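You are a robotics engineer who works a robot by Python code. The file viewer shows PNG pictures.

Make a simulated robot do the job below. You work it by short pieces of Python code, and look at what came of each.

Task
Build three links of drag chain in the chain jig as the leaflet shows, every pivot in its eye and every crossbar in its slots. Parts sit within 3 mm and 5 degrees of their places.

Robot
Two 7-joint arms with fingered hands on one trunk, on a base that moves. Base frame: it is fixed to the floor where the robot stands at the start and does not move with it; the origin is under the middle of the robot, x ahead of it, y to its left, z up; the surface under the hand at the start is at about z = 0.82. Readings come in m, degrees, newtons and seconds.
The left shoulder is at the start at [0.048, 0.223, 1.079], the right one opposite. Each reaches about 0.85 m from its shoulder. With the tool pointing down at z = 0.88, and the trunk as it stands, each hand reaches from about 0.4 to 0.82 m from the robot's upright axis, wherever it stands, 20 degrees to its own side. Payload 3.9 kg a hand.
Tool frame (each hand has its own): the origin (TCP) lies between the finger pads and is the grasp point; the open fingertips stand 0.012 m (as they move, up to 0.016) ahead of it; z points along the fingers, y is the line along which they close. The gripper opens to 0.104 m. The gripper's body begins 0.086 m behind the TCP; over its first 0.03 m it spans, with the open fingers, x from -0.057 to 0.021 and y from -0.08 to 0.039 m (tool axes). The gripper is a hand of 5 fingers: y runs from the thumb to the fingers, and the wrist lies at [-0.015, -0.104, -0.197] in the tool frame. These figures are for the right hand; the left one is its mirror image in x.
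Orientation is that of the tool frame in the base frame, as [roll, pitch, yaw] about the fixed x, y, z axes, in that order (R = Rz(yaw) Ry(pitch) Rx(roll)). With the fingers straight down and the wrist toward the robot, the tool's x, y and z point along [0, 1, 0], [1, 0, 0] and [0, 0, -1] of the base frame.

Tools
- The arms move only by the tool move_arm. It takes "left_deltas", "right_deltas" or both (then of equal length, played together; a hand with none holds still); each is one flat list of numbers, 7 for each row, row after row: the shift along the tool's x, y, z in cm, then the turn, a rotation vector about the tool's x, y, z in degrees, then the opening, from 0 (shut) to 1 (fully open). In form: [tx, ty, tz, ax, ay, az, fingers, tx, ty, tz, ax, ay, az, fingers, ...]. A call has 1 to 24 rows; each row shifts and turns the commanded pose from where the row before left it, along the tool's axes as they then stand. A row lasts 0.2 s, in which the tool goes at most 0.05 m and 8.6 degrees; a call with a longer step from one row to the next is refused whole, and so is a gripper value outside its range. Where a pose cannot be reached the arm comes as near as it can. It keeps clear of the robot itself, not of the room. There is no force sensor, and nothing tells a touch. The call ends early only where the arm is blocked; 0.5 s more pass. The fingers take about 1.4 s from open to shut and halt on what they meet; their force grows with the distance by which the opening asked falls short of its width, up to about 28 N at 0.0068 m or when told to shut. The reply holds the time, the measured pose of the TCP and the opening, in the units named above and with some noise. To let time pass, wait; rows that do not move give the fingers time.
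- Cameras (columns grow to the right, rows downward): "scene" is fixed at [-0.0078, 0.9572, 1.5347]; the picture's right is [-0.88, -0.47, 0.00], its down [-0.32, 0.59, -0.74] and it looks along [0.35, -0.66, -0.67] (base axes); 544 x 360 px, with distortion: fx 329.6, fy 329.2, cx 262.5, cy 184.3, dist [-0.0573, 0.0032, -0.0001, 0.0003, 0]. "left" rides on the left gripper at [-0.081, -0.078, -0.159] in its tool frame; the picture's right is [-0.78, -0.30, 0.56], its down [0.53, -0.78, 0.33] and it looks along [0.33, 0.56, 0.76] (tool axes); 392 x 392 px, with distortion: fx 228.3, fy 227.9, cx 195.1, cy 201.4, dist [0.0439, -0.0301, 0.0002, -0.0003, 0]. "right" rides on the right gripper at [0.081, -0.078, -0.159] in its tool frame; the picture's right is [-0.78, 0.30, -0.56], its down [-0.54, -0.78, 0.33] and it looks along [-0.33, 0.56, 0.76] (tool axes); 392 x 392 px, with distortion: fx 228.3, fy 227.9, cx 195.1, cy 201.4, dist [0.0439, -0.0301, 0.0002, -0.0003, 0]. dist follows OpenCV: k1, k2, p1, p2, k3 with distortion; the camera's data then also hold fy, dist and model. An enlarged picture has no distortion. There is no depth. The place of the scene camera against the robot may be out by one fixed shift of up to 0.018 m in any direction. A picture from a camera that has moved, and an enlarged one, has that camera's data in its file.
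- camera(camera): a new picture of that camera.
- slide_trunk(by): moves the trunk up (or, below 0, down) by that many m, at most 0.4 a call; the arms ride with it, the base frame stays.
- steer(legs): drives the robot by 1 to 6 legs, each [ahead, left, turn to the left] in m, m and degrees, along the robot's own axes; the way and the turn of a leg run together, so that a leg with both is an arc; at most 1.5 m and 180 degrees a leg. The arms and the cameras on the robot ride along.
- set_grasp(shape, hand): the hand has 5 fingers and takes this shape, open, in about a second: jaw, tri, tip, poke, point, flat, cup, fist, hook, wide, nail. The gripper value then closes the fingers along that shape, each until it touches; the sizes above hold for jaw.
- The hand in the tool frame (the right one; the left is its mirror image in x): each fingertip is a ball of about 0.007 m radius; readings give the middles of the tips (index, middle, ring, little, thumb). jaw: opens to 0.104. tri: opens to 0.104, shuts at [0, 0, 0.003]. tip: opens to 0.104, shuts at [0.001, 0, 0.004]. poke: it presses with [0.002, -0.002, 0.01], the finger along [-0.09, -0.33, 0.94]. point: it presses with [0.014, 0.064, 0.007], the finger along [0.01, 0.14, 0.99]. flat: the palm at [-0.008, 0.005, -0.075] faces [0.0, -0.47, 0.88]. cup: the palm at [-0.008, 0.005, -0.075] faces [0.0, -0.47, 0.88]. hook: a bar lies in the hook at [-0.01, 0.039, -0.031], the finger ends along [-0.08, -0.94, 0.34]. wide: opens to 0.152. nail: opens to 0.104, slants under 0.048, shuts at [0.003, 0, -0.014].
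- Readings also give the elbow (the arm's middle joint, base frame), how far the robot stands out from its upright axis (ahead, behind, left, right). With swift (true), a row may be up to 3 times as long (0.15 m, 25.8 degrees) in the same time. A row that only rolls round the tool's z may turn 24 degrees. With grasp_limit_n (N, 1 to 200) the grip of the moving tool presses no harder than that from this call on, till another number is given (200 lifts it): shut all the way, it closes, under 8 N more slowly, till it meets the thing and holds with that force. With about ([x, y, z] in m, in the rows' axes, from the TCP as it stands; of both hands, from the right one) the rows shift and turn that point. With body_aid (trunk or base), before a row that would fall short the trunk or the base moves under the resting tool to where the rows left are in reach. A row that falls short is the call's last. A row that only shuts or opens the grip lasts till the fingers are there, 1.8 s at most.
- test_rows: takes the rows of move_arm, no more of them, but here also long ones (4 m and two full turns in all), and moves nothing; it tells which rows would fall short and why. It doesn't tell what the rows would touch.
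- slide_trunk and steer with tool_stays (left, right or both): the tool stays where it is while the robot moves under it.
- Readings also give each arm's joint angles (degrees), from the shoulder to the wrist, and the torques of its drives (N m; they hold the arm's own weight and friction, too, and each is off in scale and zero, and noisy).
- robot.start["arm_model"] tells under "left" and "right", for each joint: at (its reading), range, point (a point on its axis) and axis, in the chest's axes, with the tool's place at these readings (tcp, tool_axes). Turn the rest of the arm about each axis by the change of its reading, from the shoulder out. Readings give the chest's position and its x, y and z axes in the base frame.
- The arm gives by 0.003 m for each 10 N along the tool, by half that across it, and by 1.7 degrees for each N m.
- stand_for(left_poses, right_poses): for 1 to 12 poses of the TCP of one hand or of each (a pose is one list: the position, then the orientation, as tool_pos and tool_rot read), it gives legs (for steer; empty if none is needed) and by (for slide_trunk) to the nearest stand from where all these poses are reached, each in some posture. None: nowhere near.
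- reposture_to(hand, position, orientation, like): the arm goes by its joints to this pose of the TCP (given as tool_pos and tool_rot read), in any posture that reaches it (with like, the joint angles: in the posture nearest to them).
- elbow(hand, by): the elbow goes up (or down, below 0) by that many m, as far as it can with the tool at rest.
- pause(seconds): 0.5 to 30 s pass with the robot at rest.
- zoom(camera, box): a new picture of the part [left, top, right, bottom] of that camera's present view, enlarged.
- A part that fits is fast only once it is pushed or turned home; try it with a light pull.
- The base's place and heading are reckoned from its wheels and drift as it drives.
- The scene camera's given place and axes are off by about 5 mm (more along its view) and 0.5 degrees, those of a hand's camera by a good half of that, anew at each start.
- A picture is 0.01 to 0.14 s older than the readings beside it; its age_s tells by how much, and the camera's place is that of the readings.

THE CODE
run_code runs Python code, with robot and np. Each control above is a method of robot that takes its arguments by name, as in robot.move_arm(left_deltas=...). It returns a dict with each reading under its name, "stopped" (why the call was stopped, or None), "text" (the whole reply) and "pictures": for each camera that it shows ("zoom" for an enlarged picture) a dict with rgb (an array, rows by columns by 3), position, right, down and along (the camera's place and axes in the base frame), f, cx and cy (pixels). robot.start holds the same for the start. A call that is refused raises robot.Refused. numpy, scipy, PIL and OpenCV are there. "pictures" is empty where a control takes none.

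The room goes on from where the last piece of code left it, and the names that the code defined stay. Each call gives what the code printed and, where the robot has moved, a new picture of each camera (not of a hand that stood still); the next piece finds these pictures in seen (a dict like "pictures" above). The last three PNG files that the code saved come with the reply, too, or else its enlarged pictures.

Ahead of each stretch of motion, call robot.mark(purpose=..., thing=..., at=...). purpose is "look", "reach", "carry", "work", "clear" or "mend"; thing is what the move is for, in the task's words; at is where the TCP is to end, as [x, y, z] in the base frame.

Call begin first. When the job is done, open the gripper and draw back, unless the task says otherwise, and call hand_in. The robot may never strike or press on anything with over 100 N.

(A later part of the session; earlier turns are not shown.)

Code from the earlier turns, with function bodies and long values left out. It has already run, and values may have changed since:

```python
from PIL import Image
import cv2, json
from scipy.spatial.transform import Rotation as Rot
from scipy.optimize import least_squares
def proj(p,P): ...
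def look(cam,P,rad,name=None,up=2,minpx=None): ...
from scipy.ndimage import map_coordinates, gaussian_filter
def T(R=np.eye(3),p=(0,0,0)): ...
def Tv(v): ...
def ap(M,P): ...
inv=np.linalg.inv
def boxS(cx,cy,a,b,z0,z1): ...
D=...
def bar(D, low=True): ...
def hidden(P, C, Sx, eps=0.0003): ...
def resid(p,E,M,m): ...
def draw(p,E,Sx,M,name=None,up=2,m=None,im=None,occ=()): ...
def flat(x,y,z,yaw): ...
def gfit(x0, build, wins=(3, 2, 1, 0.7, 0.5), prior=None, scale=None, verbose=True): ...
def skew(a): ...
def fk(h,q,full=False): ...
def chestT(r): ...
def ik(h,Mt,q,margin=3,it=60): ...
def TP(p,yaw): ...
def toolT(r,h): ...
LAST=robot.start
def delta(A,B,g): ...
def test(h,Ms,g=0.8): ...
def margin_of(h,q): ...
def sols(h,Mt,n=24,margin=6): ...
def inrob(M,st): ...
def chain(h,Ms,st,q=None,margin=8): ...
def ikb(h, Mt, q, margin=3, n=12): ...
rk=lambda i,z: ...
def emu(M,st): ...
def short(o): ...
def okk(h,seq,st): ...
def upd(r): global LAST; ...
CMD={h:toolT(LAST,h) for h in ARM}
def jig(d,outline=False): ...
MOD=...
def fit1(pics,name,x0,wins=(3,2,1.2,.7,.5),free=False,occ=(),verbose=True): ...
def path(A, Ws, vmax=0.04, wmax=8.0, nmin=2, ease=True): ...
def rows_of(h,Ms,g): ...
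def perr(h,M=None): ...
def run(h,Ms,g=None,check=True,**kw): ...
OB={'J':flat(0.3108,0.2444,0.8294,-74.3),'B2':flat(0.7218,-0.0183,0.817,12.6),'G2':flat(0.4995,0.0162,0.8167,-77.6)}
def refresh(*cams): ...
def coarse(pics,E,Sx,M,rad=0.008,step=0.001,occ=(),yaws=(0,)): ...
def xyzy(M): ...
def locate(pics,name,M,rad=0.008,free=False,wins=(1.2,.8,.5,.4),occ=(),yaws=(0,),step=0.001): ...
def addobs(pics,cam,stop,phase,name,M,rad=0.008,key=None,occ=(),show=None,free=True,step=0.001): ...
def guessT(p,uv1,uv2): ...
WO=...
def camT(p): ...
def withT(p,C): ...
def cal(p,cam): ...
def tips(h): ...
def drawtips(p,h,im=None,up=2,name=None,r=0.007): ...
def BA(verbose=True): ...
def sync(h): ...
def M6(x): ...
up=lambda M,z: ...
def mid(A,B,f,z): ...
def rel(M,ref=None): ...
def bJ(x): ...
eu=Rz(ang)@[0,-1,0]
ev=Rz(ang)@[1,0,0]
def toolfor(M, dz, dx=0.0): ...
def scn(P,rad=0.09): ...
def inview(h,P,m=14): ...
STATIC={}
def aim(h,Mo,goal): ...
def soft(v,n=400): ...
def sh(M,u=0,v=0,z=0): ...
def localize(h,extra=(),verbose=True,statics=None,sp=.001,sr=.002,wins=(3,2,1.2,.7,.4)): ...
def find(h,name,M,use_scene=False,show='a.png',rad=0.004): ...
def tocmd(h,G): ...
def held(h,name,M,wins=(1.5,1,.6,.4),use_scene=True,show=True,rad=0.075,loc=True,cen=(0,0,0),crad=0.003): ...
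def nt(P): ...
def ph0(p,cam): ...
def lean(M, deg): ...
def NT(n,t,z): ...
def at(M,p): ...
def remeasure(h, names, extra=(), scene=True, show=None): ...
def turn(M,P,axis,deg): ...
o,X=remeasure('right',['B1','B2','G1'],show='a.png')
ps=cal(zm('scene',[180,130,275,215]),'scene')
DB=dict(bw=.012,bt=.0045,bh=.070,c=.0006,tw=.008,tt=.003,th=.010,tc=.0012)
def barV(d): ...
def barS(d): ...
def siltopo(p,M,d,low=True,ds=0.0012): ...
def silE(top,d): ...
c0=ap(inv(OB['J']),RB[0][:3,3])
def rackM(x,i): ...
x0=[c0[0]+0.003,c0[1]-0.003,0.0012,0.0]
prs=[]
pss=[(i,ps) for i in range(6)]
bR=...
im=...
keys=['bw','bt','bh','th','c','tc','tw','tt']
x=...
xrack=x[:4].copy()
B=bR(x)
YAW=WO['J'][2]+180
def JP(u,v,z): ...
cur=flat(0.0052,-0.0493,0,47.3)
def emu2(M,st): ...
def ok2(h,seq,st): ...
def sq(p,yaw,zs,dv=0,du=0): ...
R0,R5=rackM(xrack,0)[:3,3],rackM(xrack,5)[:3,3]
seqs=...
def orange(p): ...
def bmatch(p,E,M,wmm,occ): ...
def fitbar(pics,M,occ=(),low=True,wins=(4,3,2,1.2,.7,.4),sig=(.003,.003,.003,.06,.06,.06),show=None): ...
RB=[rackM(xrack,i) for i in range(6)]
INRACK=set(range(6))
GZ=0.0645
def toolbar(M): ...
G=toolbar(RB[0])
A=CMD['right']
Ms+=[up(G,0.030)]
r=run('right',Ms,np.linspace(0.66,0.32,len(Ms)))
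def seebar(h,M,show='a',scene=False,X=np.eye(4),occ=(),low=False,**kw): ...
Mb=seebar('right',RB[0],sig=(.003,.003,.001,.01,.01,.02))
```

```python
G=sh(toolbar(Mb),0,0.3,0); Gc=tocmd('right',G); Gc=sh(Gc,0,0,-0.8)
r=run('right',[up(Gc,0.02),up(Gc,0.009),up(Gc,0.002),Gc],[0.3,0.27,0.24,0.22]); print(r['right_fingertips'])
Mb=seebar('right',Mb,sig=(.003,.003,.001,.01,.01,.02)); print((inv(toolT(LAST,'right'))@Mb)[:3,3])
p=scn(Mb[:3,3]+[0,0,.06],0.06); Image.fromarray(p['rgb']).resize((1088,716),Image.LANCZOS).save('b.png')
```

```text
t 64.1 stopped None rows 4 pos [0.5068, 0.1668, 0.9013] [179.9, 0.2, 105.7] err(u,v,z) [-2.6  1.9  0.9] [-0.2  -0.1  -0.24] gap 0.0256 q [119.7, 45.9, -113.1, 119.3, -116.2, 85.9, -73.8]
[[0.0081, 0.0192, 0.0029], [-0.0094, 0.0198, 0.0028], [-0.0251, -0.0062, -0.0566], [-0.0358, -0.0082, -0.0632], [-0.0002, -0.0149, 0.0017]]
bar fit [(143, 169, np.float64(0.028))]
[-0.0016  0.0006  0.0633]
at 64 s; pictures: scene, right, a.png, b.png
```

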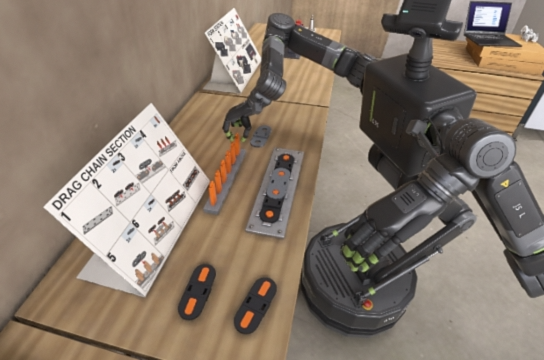

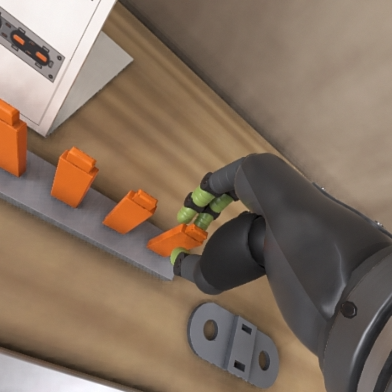

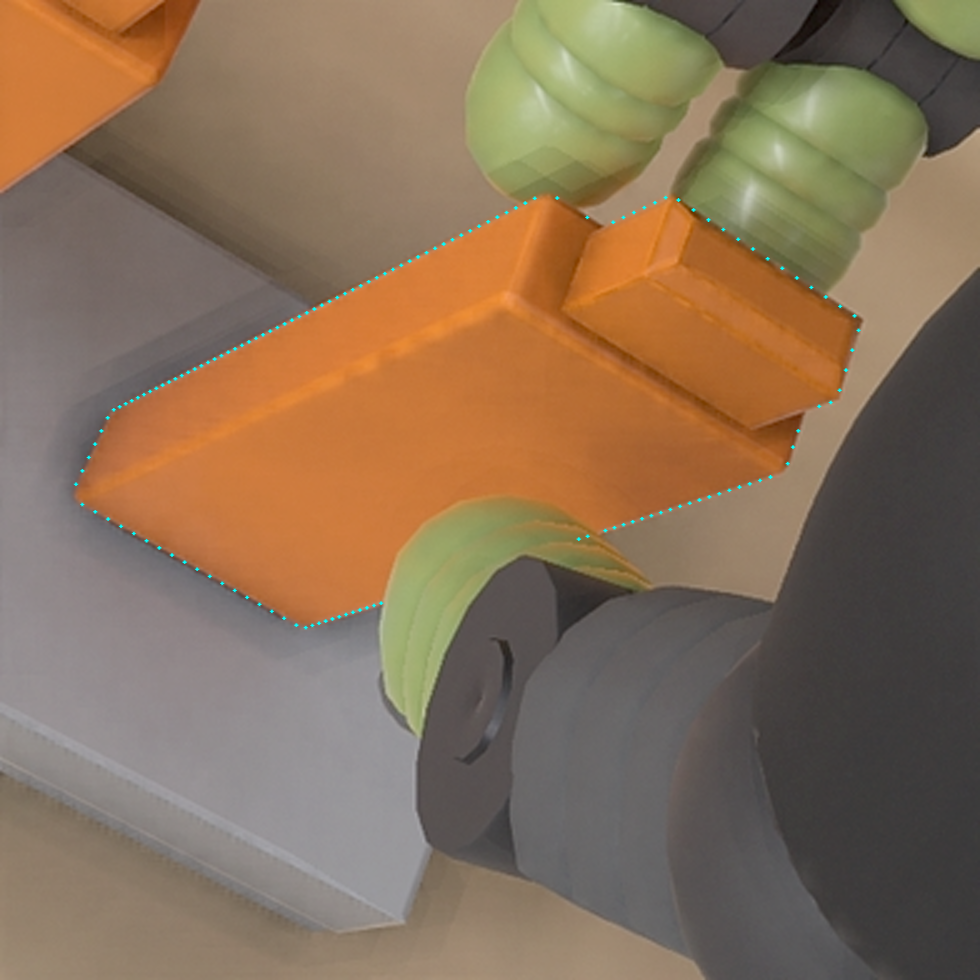

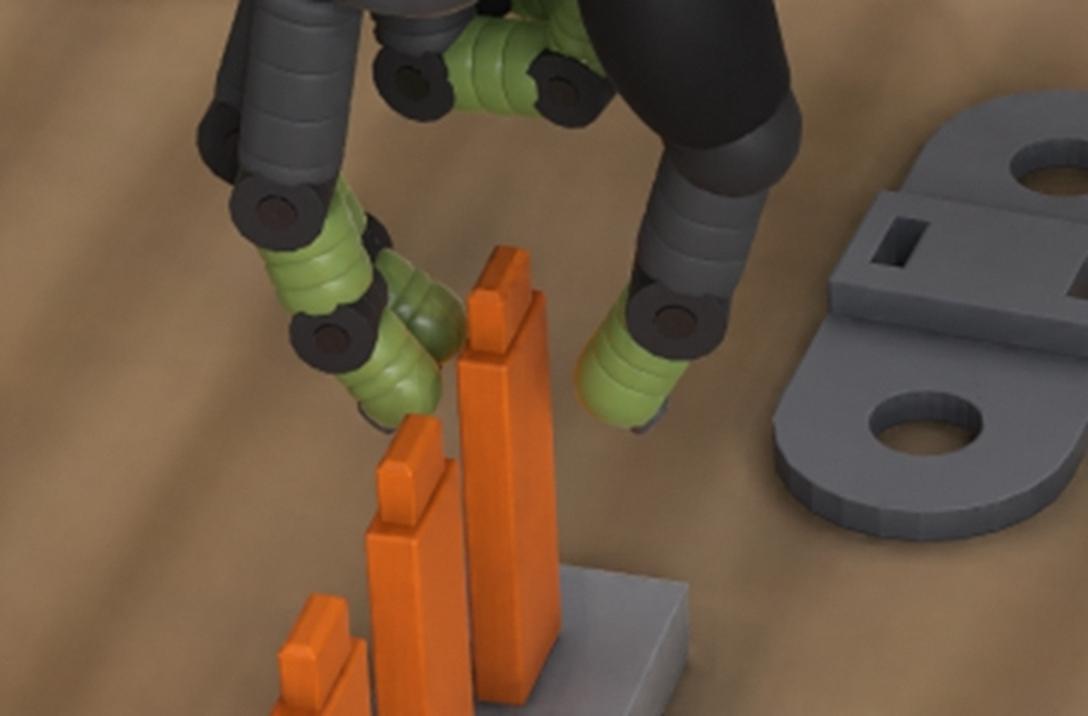

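```python
A=sh(CMD['right'],1.2,0.6,0)
r=run('right',[A,A],[0.2,0.0],grasp_limit_n=14); print(r['right_fingertips'])
def inhand(h,M,X=np.eye(4)):
    Hh=inv(X@toolT(LAST,h))@M
    print('in hand',np.round(Hh[:3,3]*1000,2),'grip point',np.round(ap(Hh,[0,0,.06])*1000,2),np.round(Rot.from_matrix(Hh[:3,:3]@np.diag([1,-1,-1])).as_rotvec(degrees=True),2)); return Hh
Mb=seebar('right',Mb,sig=(.003,.003,.001,.05,.03,.05)); HB=inhand('right',Mb)
p=scn(Mb[:3,3]+[0,0,.06],0.06); Image.fromarray(p['rgb']).resize((1088,716),Image.LANCZOS).save('b.png')
```

```text
t 65.8 stopped None rows 2 pos [0.5075, 0.1645, 0.9026] [179.9, 0.2, 105.7] err(u,v,z) [-1.4  1.4  2.2] [-0.2  -0.1  -0.24] gap 0.0047 q [119.8, 46.3, -113.2, 119.4, -116.3, 85.8, -74.1]
[[0.0078, 0.01, 0.0043], [-0.0087, 0.0095, 0.0043], [-0.0252, -0.0069, -0.0608], [-0.0345, -0.0079, -0.0667], [0.0008, -0.0092, 0.0025]]
bar fit [(127, 169, np.float64(0.025))]
in hand [ 0.51  0.18 63.8 ] grip point [ 0.98 -1.85  3.84] [-1.94 -0.45 -0.06]
at 66 s; pictures: scene, right, a.png, b.png
```

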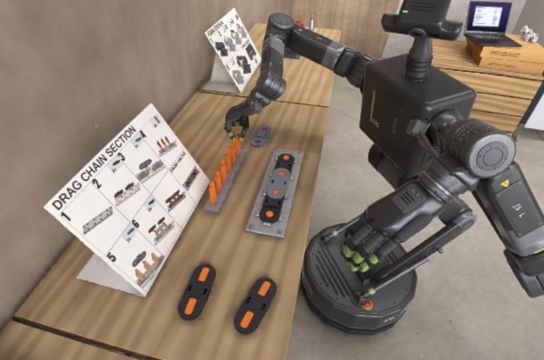

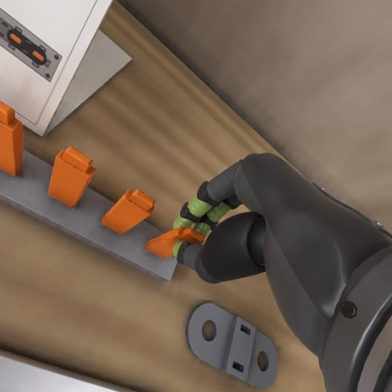

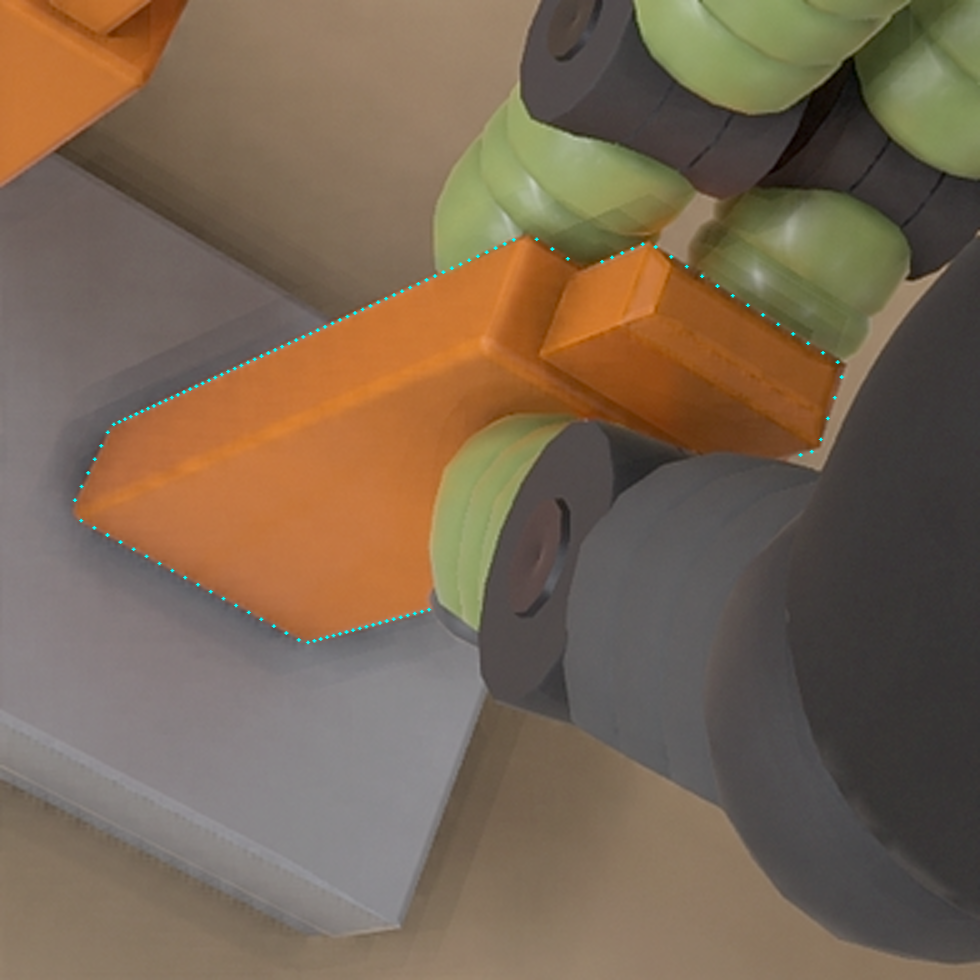

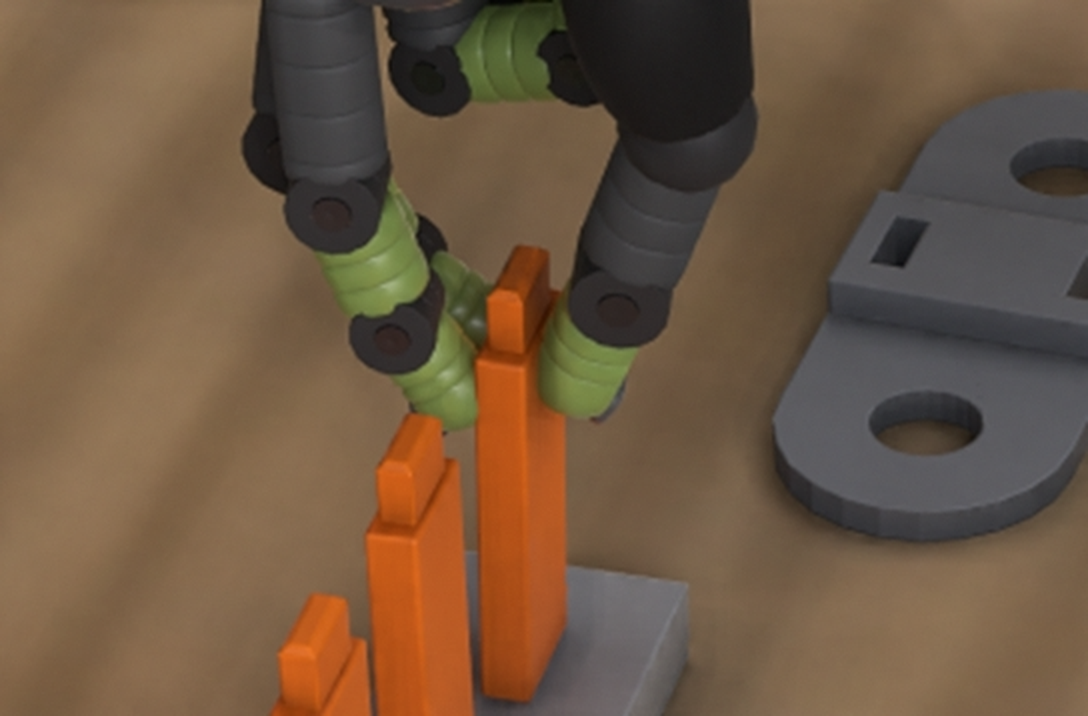

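```python
def slot(k,side):  # side -1 near, +1 far ; pose of a seated bar
    M=STATIC[k][1]; z=0.014 if k!='G1' else 0.0
    return M@T(p=[0,-side*0.019,z])
goal=slot('B2',-1); print(rel(goal))
Hn=T(np.diag([1.,-1,-1]),ap(HB,[0,0,.06])+[0,0,.06])   # as it should hang, upright
Tg=goal@inv(Hn); A=CMD['right']
robot.mark(purpose='carry',thing='crossbar 1',at=[float(v) for v in Tg[:3,3]])
Ms=[sh(A,0,1.0,2),sh(A,0,1.4,7),sh(A,0,1.4,15)]
Ms+=path(Ms[-1],[mid(A,Tg,0.08,0.93),mid(A,Tg,0.5,0.95),mid(A,Tg,0.93,0.942),up(Tg,0.024)],vmax=0.032)+[up(Tg,0.021),up(Tg,0.020)]
r=run('right',Ms); print(r['right_fingertips'])
INRACK.discard(0); PLACED={}
def allocc(): return [(M,MOD[n][1]) for n,M in STATIC.values()]+[(M,barS(DB)) for M in PLACED.values()]
MOD['bar']=(bar(D)[0],barS(DB))
def locbar(h,M,target,side,show='ab',wins=(4,3,2,1.2,.7,.4),sig=(.004,.004,.002,.08,.05,.05),names=None):
    extra=[('bar',M)]+[('bar',m) for m in PLACED.values()]
    o,X=remeasure(h,names or list(STATIC),extra)
    for k in o: STATIC[k]=(STATIC[k][0],o[k])
    Mb=seebar(h,X@M,show=show,scene=True,X=X,occ=allocc(),low=True,wins=wins,sig=sig)
    g=slot(target,side); tip=ap(inv(g),ap(Mb,[0,0,-0.011]))*[-1,-1,1]
    R=Rot.from_matrix(Mb[:3,:3]@g[:3,:3].T).as_rotvec(degrees=True)
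    print('tenon tip from slot mouth (u,v,z)',np.round(tip*1000,2),'tilt about (u,v,z)',np.round([R@eu,R@ev,R[2]],2))
    return Mb,inhand(h,Mb,X),g
Mb,HB,goal=locbar('right',toolT(LAST,'right')@HB,'B2',-1)
```

```text
(array([ 89.42, -19.5 ,  14.6 ]), array([   0.  ,    0.  , -179.97]))
t 68.7 stopped None rows 13 pos [0.3217, 0.1496, 0.9315] [179.9, 0.2, 105.7] err(u,v,z) [-1.5  2.2  1.4] [ 0.1  -0.2  -0.21] gap 0.0047 q [126.7, 23.4, -103.0, 135.6, -95.7, 99.5, -40.5]
[[0.0078, 0.01, 0.0043], [-0.0087, 0.0095, 0.0043], [-0.025, -0.004, -0.0664], [-0.0372, -0.0051, -0.07], [0.0008, -0.0092, 0.0025]]
fit: [(15, 15, np.float64(0.031)), (16, 16, np.float64(0.129)), (33, 33, np.float64(0.117)), (29, 33, np.float64(0.066)), (186, 202, np.float64(0.141)), (201, 203, np.float64(0.148)), (60, 235, np.float64(0.209)), (246, 257, np.float64(0.137)), (234, 256, np.float64(0.079)), (247, 255, np.float64(0.151)), (177, 338, np.float64(0.339)), (150, 338, np.float64(0.304))]
hand off [0.56 0.9  0.26] [0.02 0.01 0.05] scene off [ 0.1  -0.26  0.03]
B2 [89.63 -0.48  0.6 ] [   0.      0.   -179.93]
B1 [-90.45  -0.36   0.6 ] [  0.   0. 180.]
G1 [-1.15 -0.77 14.6 ] [  0.    0.  179.8]
bar fit [(130, 172, np.float64(0.048)), (132, 162, np.float64(0.099))]
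tenon tip from slot mouth (u,v,z) [ 0.49  1.92 10.14] tilt about (u,v,z) [-0.75 -0.57  0.79]
in hand [-0.34 -3.   64.31] grip point [ 0.07 -2.12  4.31] [ 0.85 -0.39 -0.98]
at 69 s; pictures: scene, right, a.png, b.png
```

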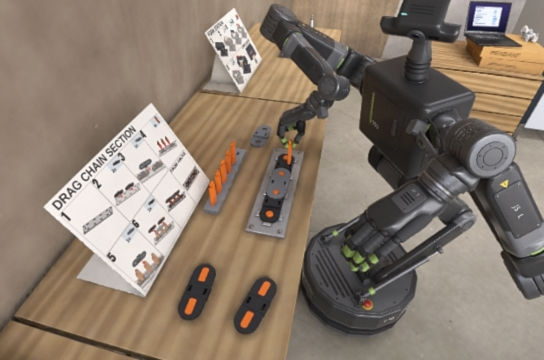

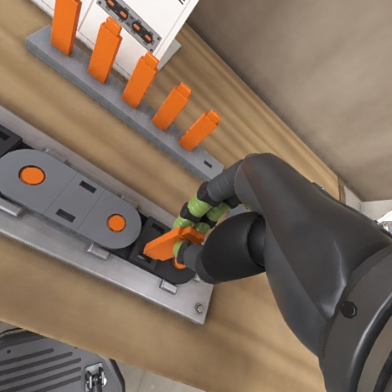

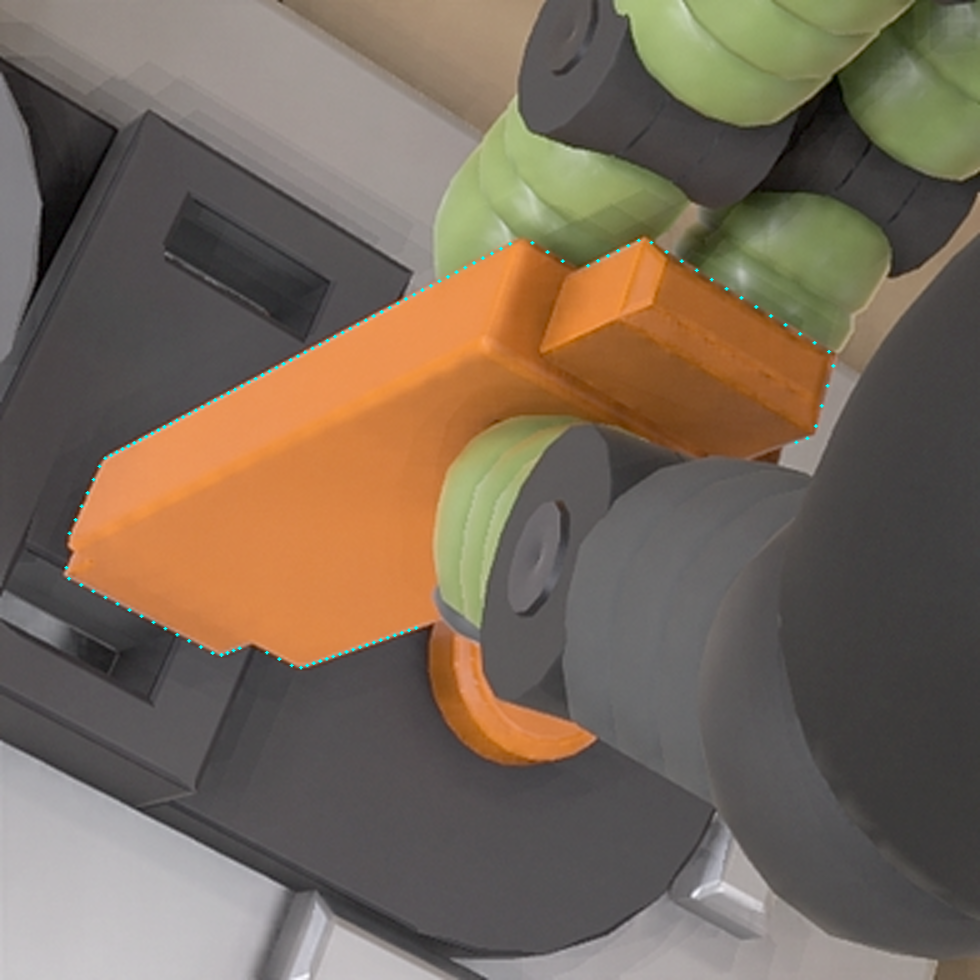

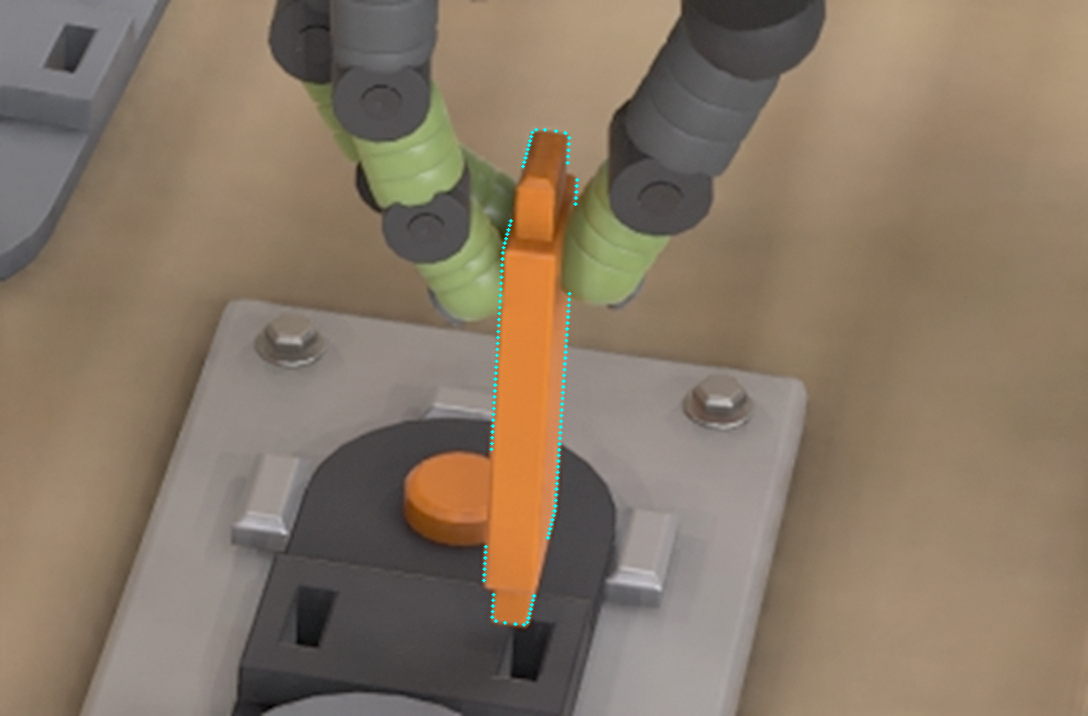

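```python
def register(p,target,occ,rad=0.03):
    # shift the camera so that the target plate's slots match in this very picture
    n,M=STATIC[target]; E,Sx=MOD[n]; zt=0.0 if n in('G1','T1','T2') else 0.014
    k=(abs(E[:,2]-zt)<1e-5)&(abs(E[:,0])<0.0165)
    if n in('G1',): k=(abs(E[:,2])<1e-5)&(abs(E[:,0])<0.06)
    d=M[:3,3]-p['position']; d/=np.linalg.norm(d); a=np.cross(d,[0,0,1]); a/=np.linalg.norm(a); b_=np.cross(d,a)
    b=lambda x:[(p,E[k],Sx,T(p=a*x[0]+b_*x[1])@M,occ)]
    x=gfit([0,0],b,wins=(.8,.5,.35),prior=lambda x:soft(x/.001,10),scale=[.001,.001],verbose=False)
    return withT(p,T(p=-(a*x[0]+b_*x[1]))@camT(p)),np.round(x*1000,2)
def locbar(h,M,target,side,show='ab',wins=(4,3,2,1.2,.7,.4),sig=(.004,.004,.002,.08,.05,.05),names=None,remeas=True):
    global XL
    extra=[('bar',M)]+[('bar',m) for m in PLACED.values()]
    o,X=remeasure(h,names or list(STATIC),extra)
    for k in o: STATIC[k]=(STATIC[k][0],o[k])
    M=X@M; g=slot(target,side); XL=X
    c=(ap(M,[0,0,.03])+g[:3,3])/2
    ph=cal(look(h,c,0.04),h); ph=withT(ph,X@camT(ph)); ps=scn(ap(M,[0,0,.03]),0.06)
    Mb=fitbar([ph,ps],M,allocc(),True,wins=wins[:-1],sig=sig)
    occ=[(Mb,barS(DB))]+[(Mm,MOD[n][1]) for k,(n,Mm) in STATIC.items() if k!=target]+[(m,barS(DB)) for m in PLACED.values()]
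    ph,d1=register(ph,target,occ); ps,d2=register(ps,target,occ)
    Mb=fitbar([ph,ps],Mb,allocc(),True,wins=(1,.6,.4),sig=sig)
    if show:
        for p,nm,u in zip((ph,ps),show,(2.5,2)):
            im=draw(p,*MOD[STATIC[target][0]],STATIC[target][1],up=u,occ=occ); draw(p,silE(siltopo(p,Mb,DB),DB),[],Mb,nm+'.png',up=u,im=im,occ=allocc())
    tip=ap(inv(g),ap(Mb,[0,0,-0.011]))*[-1,-1,1]
    R=Rot.from_matrix(Mb[:3,:3]@g[:3,:3].T).as_rotvec(degrees=True)
    print('local shifts',d1,d2); print('TIP from slot mouth (u,v,z)',np.round(tip*1000,2),'tilt about (u,v,z)',np.round([R@eu,R@ev,R[2]],2))
    return Mb,inhand(h,Mb,X),g
Tg=aim('right',Mb,goal)
r=run('right',[up(Tg,0.018),up(Tg,0.0145),up(Tg,0.013)]); 
Mb,HB,goal=locbar('right',toolT(LAST,'right')@HB,'B2',-1)
```

```text
t 69.8 stopped None rows 3 pos [0.3177, 0.1485, 0.9238] [179.4, -0.3, 105.2] err(u,v,z) [-1.7  1.   1.8] [-0.15 -0.28  0.08] gap 0.0047 q [125.8, 22.3, -103.7, 136.4, -96.7, 99.6, -37.7]
fit: [(15, 15, np.float64(0.035)), (16, 16, np.float64(0.056)), (31, 33, np.float64(0.089)), (29, 33, np.float64(0.041)), (140, 170, np.float64(0.16)), (208, 209, np.float64(0.138)), (64, 234, np.float64(0.225)), (246, 257, np.float64(0.143)), (236, 256, np.float64(0.063)), (247, 255, np.float64(0.144)), (178, 329, np.float64(0.355)), (140, 329, np.float64(0.242))]
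hand off [-0.   -0.15  1.33] [-0.01 -0.    0.09] scene off [ 0.22 -0.22 -0.01]
B2 [89.67 -0.51  0.6 ] [   0.      0.   -179.93]
B1 [-90.55  -0.39   0.6 ] [   0.      0.   -179.99]
G1 [-1.27 -0.78 14.6 ] [  0.    0.  179.8]
bar fit [(124, 172, np.float64(0.041)), (138, 163, np.float64(0.067))]
bar fit [(124, 172, np.float64(0.037)), (140, 164, np.float64(0.061))]
local shifts [-0.09 -0.01] [0.42 0.03]
TIP from slot mouth (u,v,z) [-0.38 -1.25  1.49] tilt about (u,v,z) [-0.4  0.   0.7]
in hand [-0.77 -1.66 66.32] grip point [-0.46 -0.61  6.33] [ 1.   -0.28 -1.35]
at 70 s; pictures: scene, right, a.png, b.png
```

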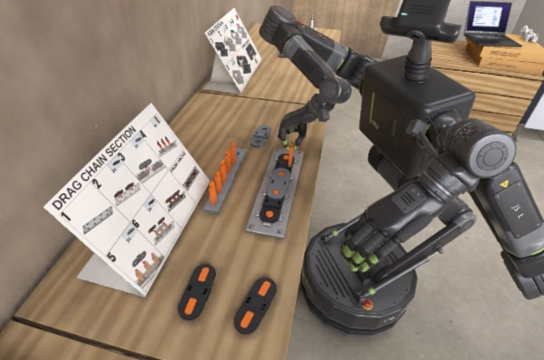

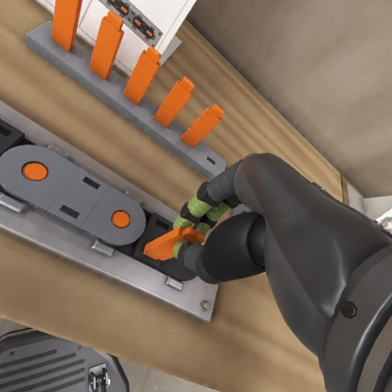

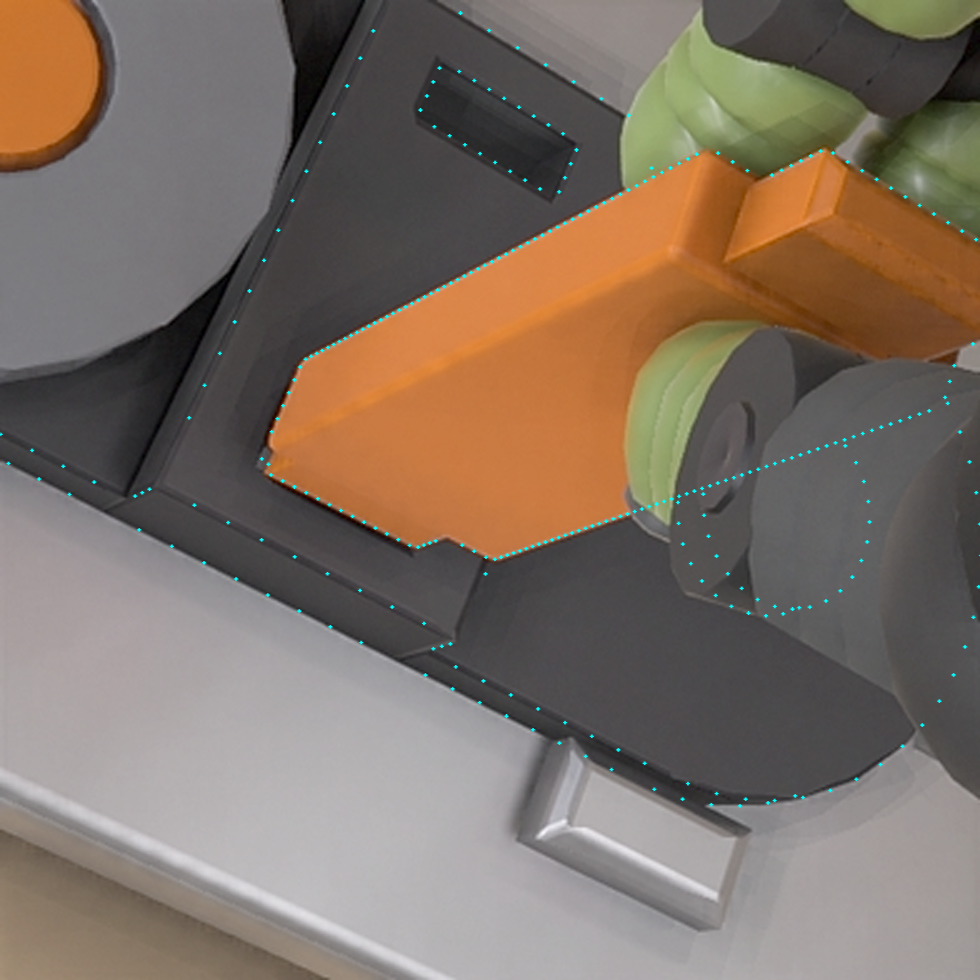

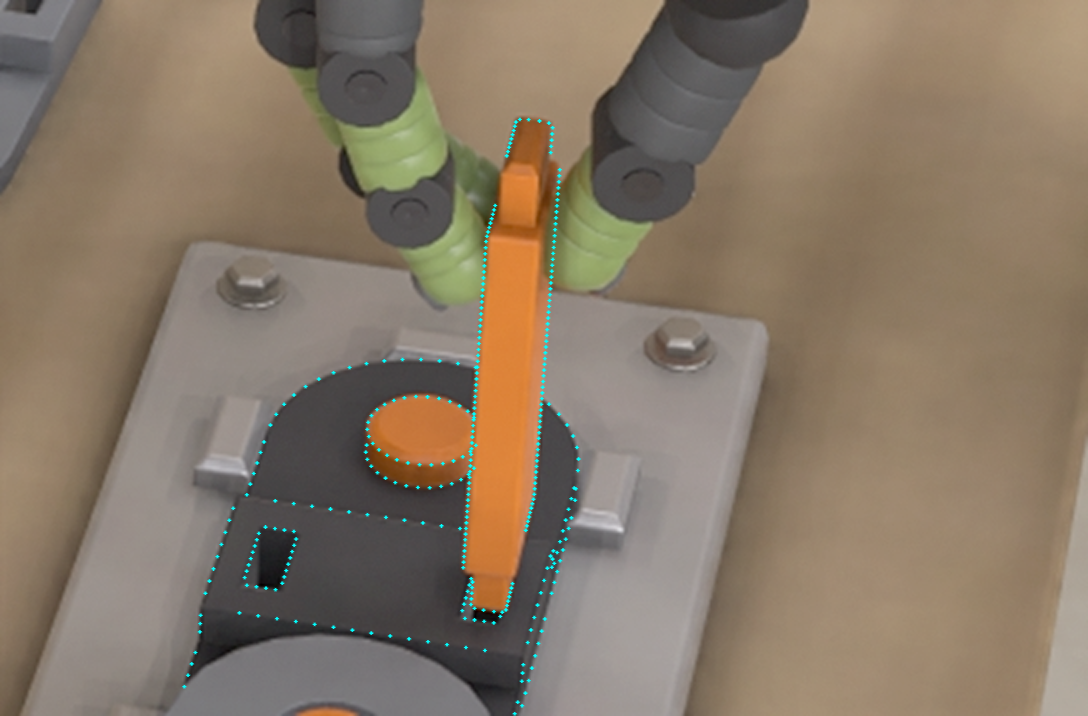

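```python
robot.mark(purpose='work',thing='crossbar 1',at=[float(v) for v in sh(toolT(LAST,'right'),0,0,-12.5)[:3,3]])
e0=perr('right')[0]; tq0=LAST['right_joint torques']
A=sh(CMD['right'],0.3,0.8,0)
r=run('right',[sh(A,0,0,-0.7),sh(A,0,0,-2.5),sh(A,0,0,-5.5)]); print(perr('right')[0]-e0,tq0,r['right_joint torques'])
if (perr('right')[0]-e0)[2]<1.5:
    r=run('right',[sh(A,0,0,-8.5),sh(A,0,0,-11.5),sh(A,0,0,-13.5)]); print(perr('right')[0]-e0,r['right_joint torques'])
Mb,HB,goal=locbar('right',toolT(LAST,'right')@HB,'B2',-1)
```

```text
t 70.7 stopped None rows 3 pos [0.3174, 0.1485, 0.9171] [179.4, -0.3, 105.2] err(u,v,z) [-2.1 -0.1  0.6] [-0.15 -0.28  0.08] gap 0.0047 q [125.1, 22.2, -104.4, 136.5, -97.7, 99.4, -37.3]
[-0.4 -1.1 -1.2] [11.57, 1.89, 4.16, -0.57, -0.35, 0.84, 0.38] [11.84, 1.69, 4.04, -0.46, -0.44, 0.7, 0.34]
t 71.6 stopped None rows 3 pos [0.3187, 0.1486, 0.9104] [179.4, -0.3, 105.2] err(u,v,z) [-1.9  1.2  1.9] [-0.15 -0.28  0.08] gap 0.0047 q [124.2, 21.8, -105.3, 136.8, -99.1, 99.2, -36.3]
[-0.2  0.2  0.1] [11.13, 1.58, 3.7, -0.25, -0.12, 0.58, 0.3]
fit: [(13, 14, np.float64(0.024)), (11, 14, np.float64(0.047)), (32, 33, np.float64(0.063)), (29, 33, np.float64(0.084)), (143, 179, np.float64(0.153)), (184, 186, np.float64(0.111)), (59, 235, np.float64(0.178)), (246, 257, np.float64(0.142)), (234, 256, np.float64(0.061)), (248, 255, np.float64(0.163)), (183, 336, np.float64(0.34)), (144, 336, np.float64(0.252))]
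hand off [ 1.48  1.44 -1.62] [-0.    0.    0.02] scene off [ 0.23 -0.15 -0.19]
B2 [89.94 -0.52  0.6 ] [   0.      0.   -179.98]
B1 [-90.37  -0.45   0.6 ] [  0.     0.   179.98]
G1 [-1.01 -0.82 14.6 ] [  0.     0.   179.82]
bar fit [(111, 172, np.float64(0.042)), (122, 162, np.float64(0.103))]
bar fit [(113, 172, np.float64(0.038)), (121, 162, np.float64(0.061))]
local shifts [-0.51  0.25] [0.35 0.21]
TIP from slot mouth (u,v,z) [  0.68  -0.17 -11.55] tilt about (u,v,z) [-0.18  0.09  0.74]
in hand [-0.46 -3.17 62.99] grip point [-0.24 -2.35  2.99] [ 0.78 -0.2  -1.42]
at 72 s; pictures: scene, right, a.png, b.png
```

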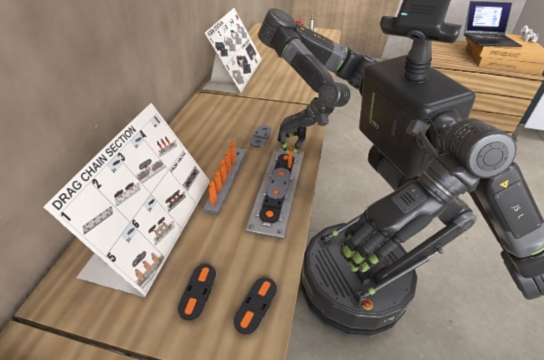

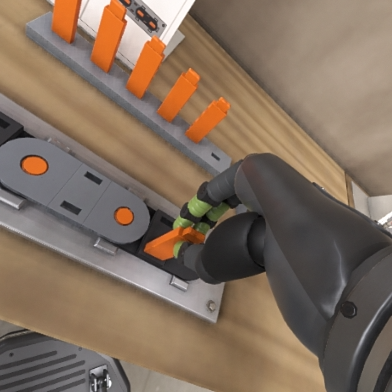

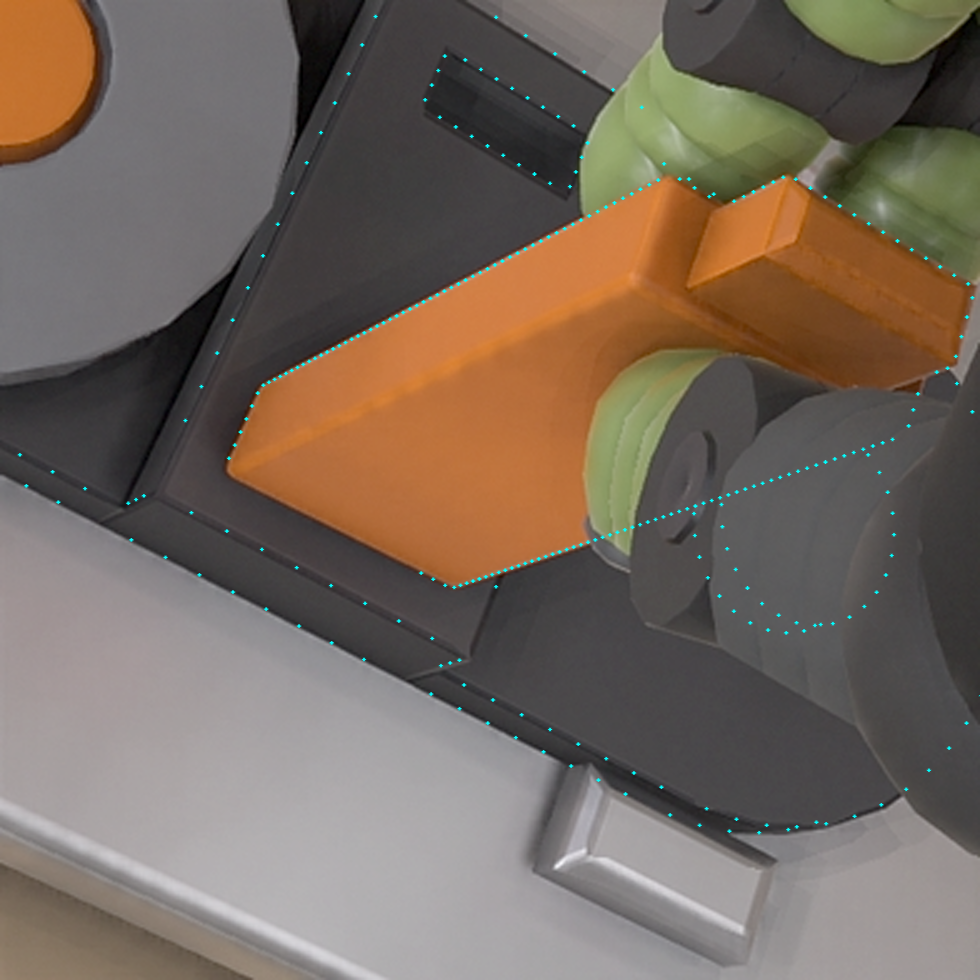

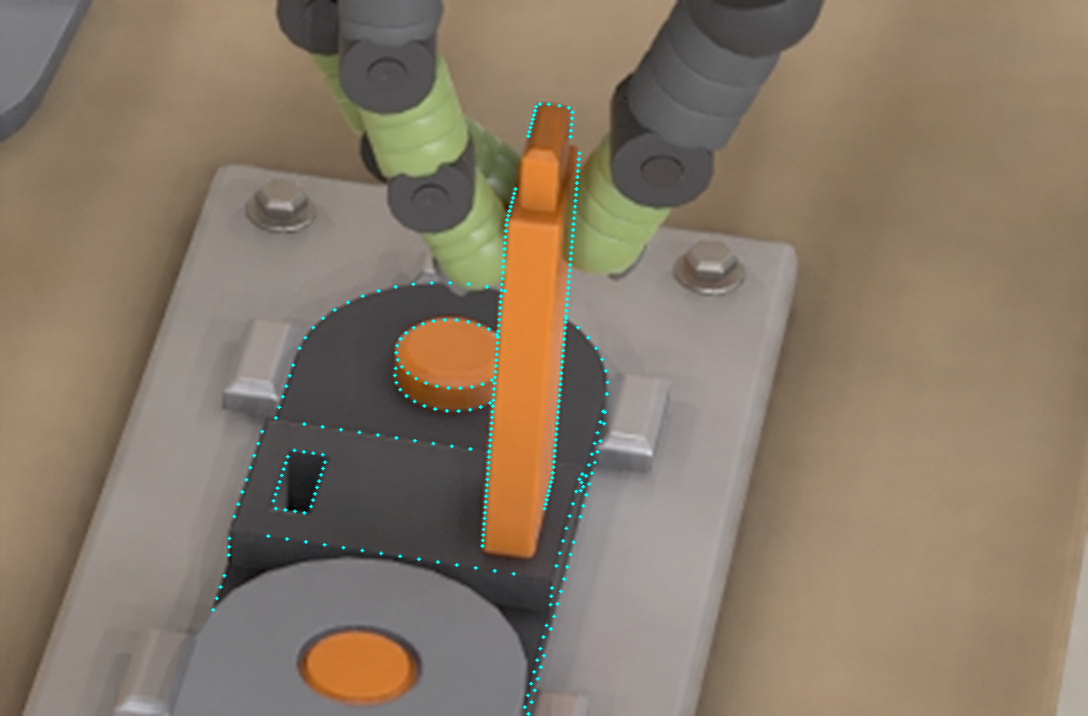

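```python
A=CMD['right']; e0=perr('right')[0]
r=run('right',[sh(A,0,0,-2.5),sh(A,0,0,-4.5)]); print(perr('right')[0]-e0,r['right_joint torques'])
ps0=scn(ap(goal,[0,0,.01]),0.06)
r=run('right',[sh(A,0,0,0),sh(A,0,0,2.8)]); print(perr('right')[0]-e0,r['right_joint torques'])
refresh('scene','right'); ps1=scn(ap(goal,[0,0,.01]),0.06)
cr=lambda p:cv2.resize((255*(p['rgb'][110:280,170:370]/255.)**0.6).astype(np.uint8),None,fx=3.5,fy=3.5,interpolation=cv2.INTER_CUBIC)
Image.fromarray(np.hstack([cr(ps0),cr(ps1)])).save('a.png')
```

```text
t 72.2 stopped None rows 2 pos [0.3174, 0.149, 0.9095] [179.2, -0.5, 105.2] err(u,v,z) [-2.6  0.   5.5] [ 0.05 -0.08  0.08] gap 0.0048 q [124.0, 21.9, -105.6, 136.8, -99.6, 99.2, -36.3]
[-0.7 -1.2  3.6] [8.22, 2.16, 1.22, 0.41, 0.47, -0.04, 0.23]
t 73.0 stopped None rows 2 pos [0.3183, 0.1489, 0.9113] [179.4, -0.3, 105.2] err(u,v,z) [-2.3  0.9  0. ] [-0.15 -0.28  0.08] gap 0.0045 q [124.2, 21.9, -105.1, 136.7, -98.9, 99.3, -36.6]
[-0.4 -0.3 -1.9] [11.51, 2.53, 3.44, -0.82, -0.46, 0.68, 0.27]
at 73 s; pictures: scene, a.png
```

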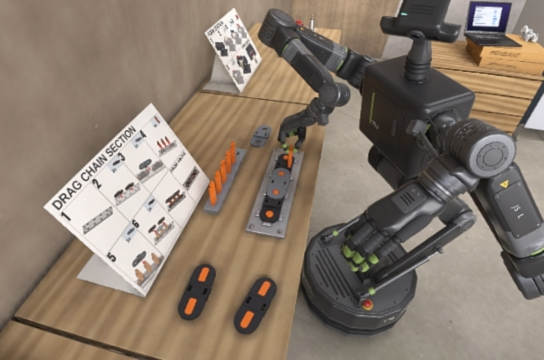

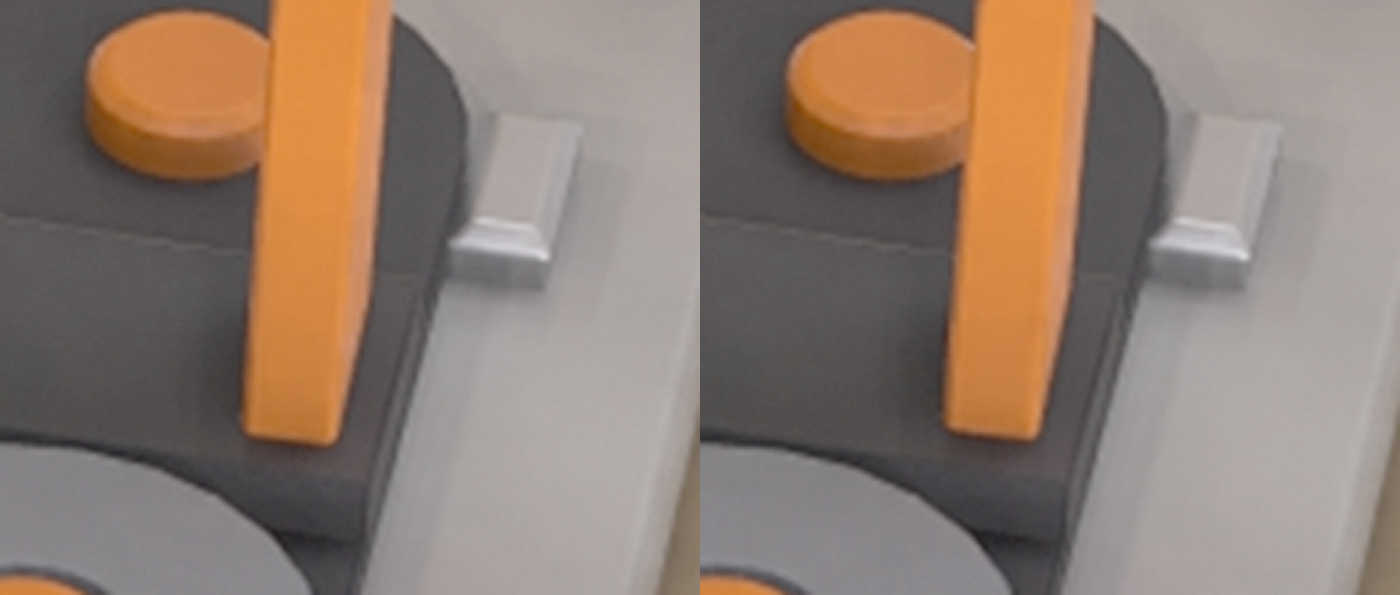

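```python
r=run('right',[sh(A,0,0,5.3)]); print(perr('right')[0]-e0,r['right_joint torques'])
refresh('scene','right'); ps2=scn(ap(goal,[0,0,.01]),0.06)
Image.fromarray(np.hstack([cr(ps0),cr(ps2)])).save('a.png')
```

```text
t 73.7 stopped None rows 1 pos [0.3173, 0.1491, 0.9143] [179.4, -0.3, 105.2] err(u,v,z) [-2.7 -0.   0.5] [-0.15 -0.28  0.08] gap 0.0045 q [124.5, 22.0, -104.8, 136.5, -98.5, 99.4, -36.9]
[-0.8 -1.2 -1.4] [12.33, 2.55, 3.9, -1.1, -0.51, 0.68, 0.28]
at 74 s; pictures: scene, a.png
```

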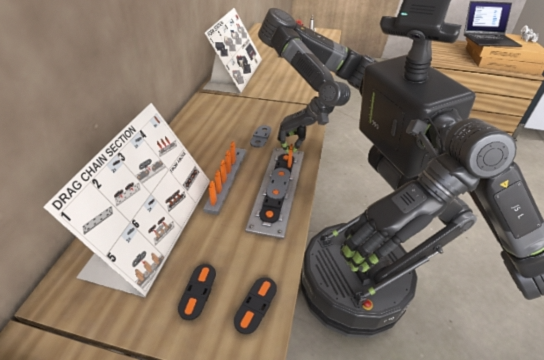

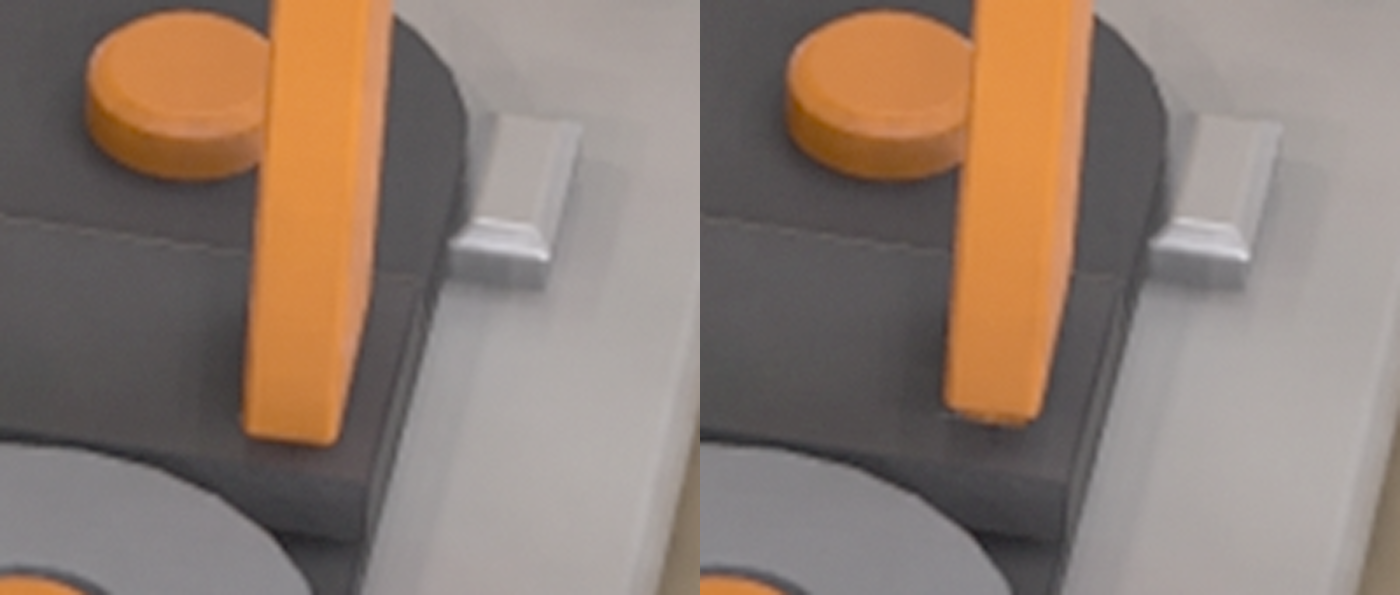

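```python
r=run('right',[sh(A,0,0.2,2),sh(A,0,0.2,-1.0)]); print(perr('right')[0]-e0,r['right_joint torques'])
A=CMD['right']
robot.mark(purpose='clear',thing='crossbar 1',at=[float(v) for v in sh(toolT(LAST,'right'),0,0,35)[:3,3]])
r=run('right',[A,sh(A,0,0,8),sh(A,0,0,22),sh(A,0,0,36)],[0.22,0.24,0.26,0.28])
def checkbar(h,key,target,side,show='ab'):
    g=slot(target,side); refresh('scene'); ps=scn(ap(g,[0,0,.035]),0.06)
    Mb=fitbar([ps],g,allocc(),False,wins=(2,1.2,.7,.4),sig=(.0003,.0003,.001,.02,.02,.01),show='b')
    R=Rot.from_matrix(Mb[:3,:3]@g[:3,:3].T).as_rotvec(degrees=True)
    print(key,'base off',np.round(ap(inv(g),Mb[:3,3])*[-1000,-1000,1000],2),'top off',np.round((ap(inv(g),ap(Mb,[0,0,.081]))-[0,0,.081])*[-1000,-1000,1000],2),'tilt',np.round([R@eu,R@ev,R[2]],2))
    PLACED[key]=Mb; return Mb
checkbar('right','c1','B2',-1);
```

```text
t 74.3 stopped None rows 2 pos [0.3197, 0.1495, 0.9104] [179.4, -0.3, 105.2] err(u,v,z) [-2.5  2.2  2.9] [-0.15 -0.28  0.08] gap 0.0045 q [124.0, 22.0, -105.3, 136.6, -99.3, 99.3, -36.6]
[-0.6  1.   1. ] [10.42, 1.74, 3.2, -0.41, -0.3, 0.45, 0.27]
t 76.7 stopped None rows 4 pos [0.3182, 0.1486, 0.9451] [179.4, -0.3, 105.2] err(u,v,z) [-2.   0.5  1.6] [-0.15 -0.28  0.08] gap 0.0278 q [129.0, 23.1, -103.4, 135.4, -93.9, 98.4, -40.1]
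bar fit [(143, 163, np.float64(0.035))]
c1 base off [-0.03 -0.21 -0.38] top off [ 0.01  0.   -0.38] tilt [-0.15  0.03  1.  ]
at 77 s; pictures: scene, right, b.png
```

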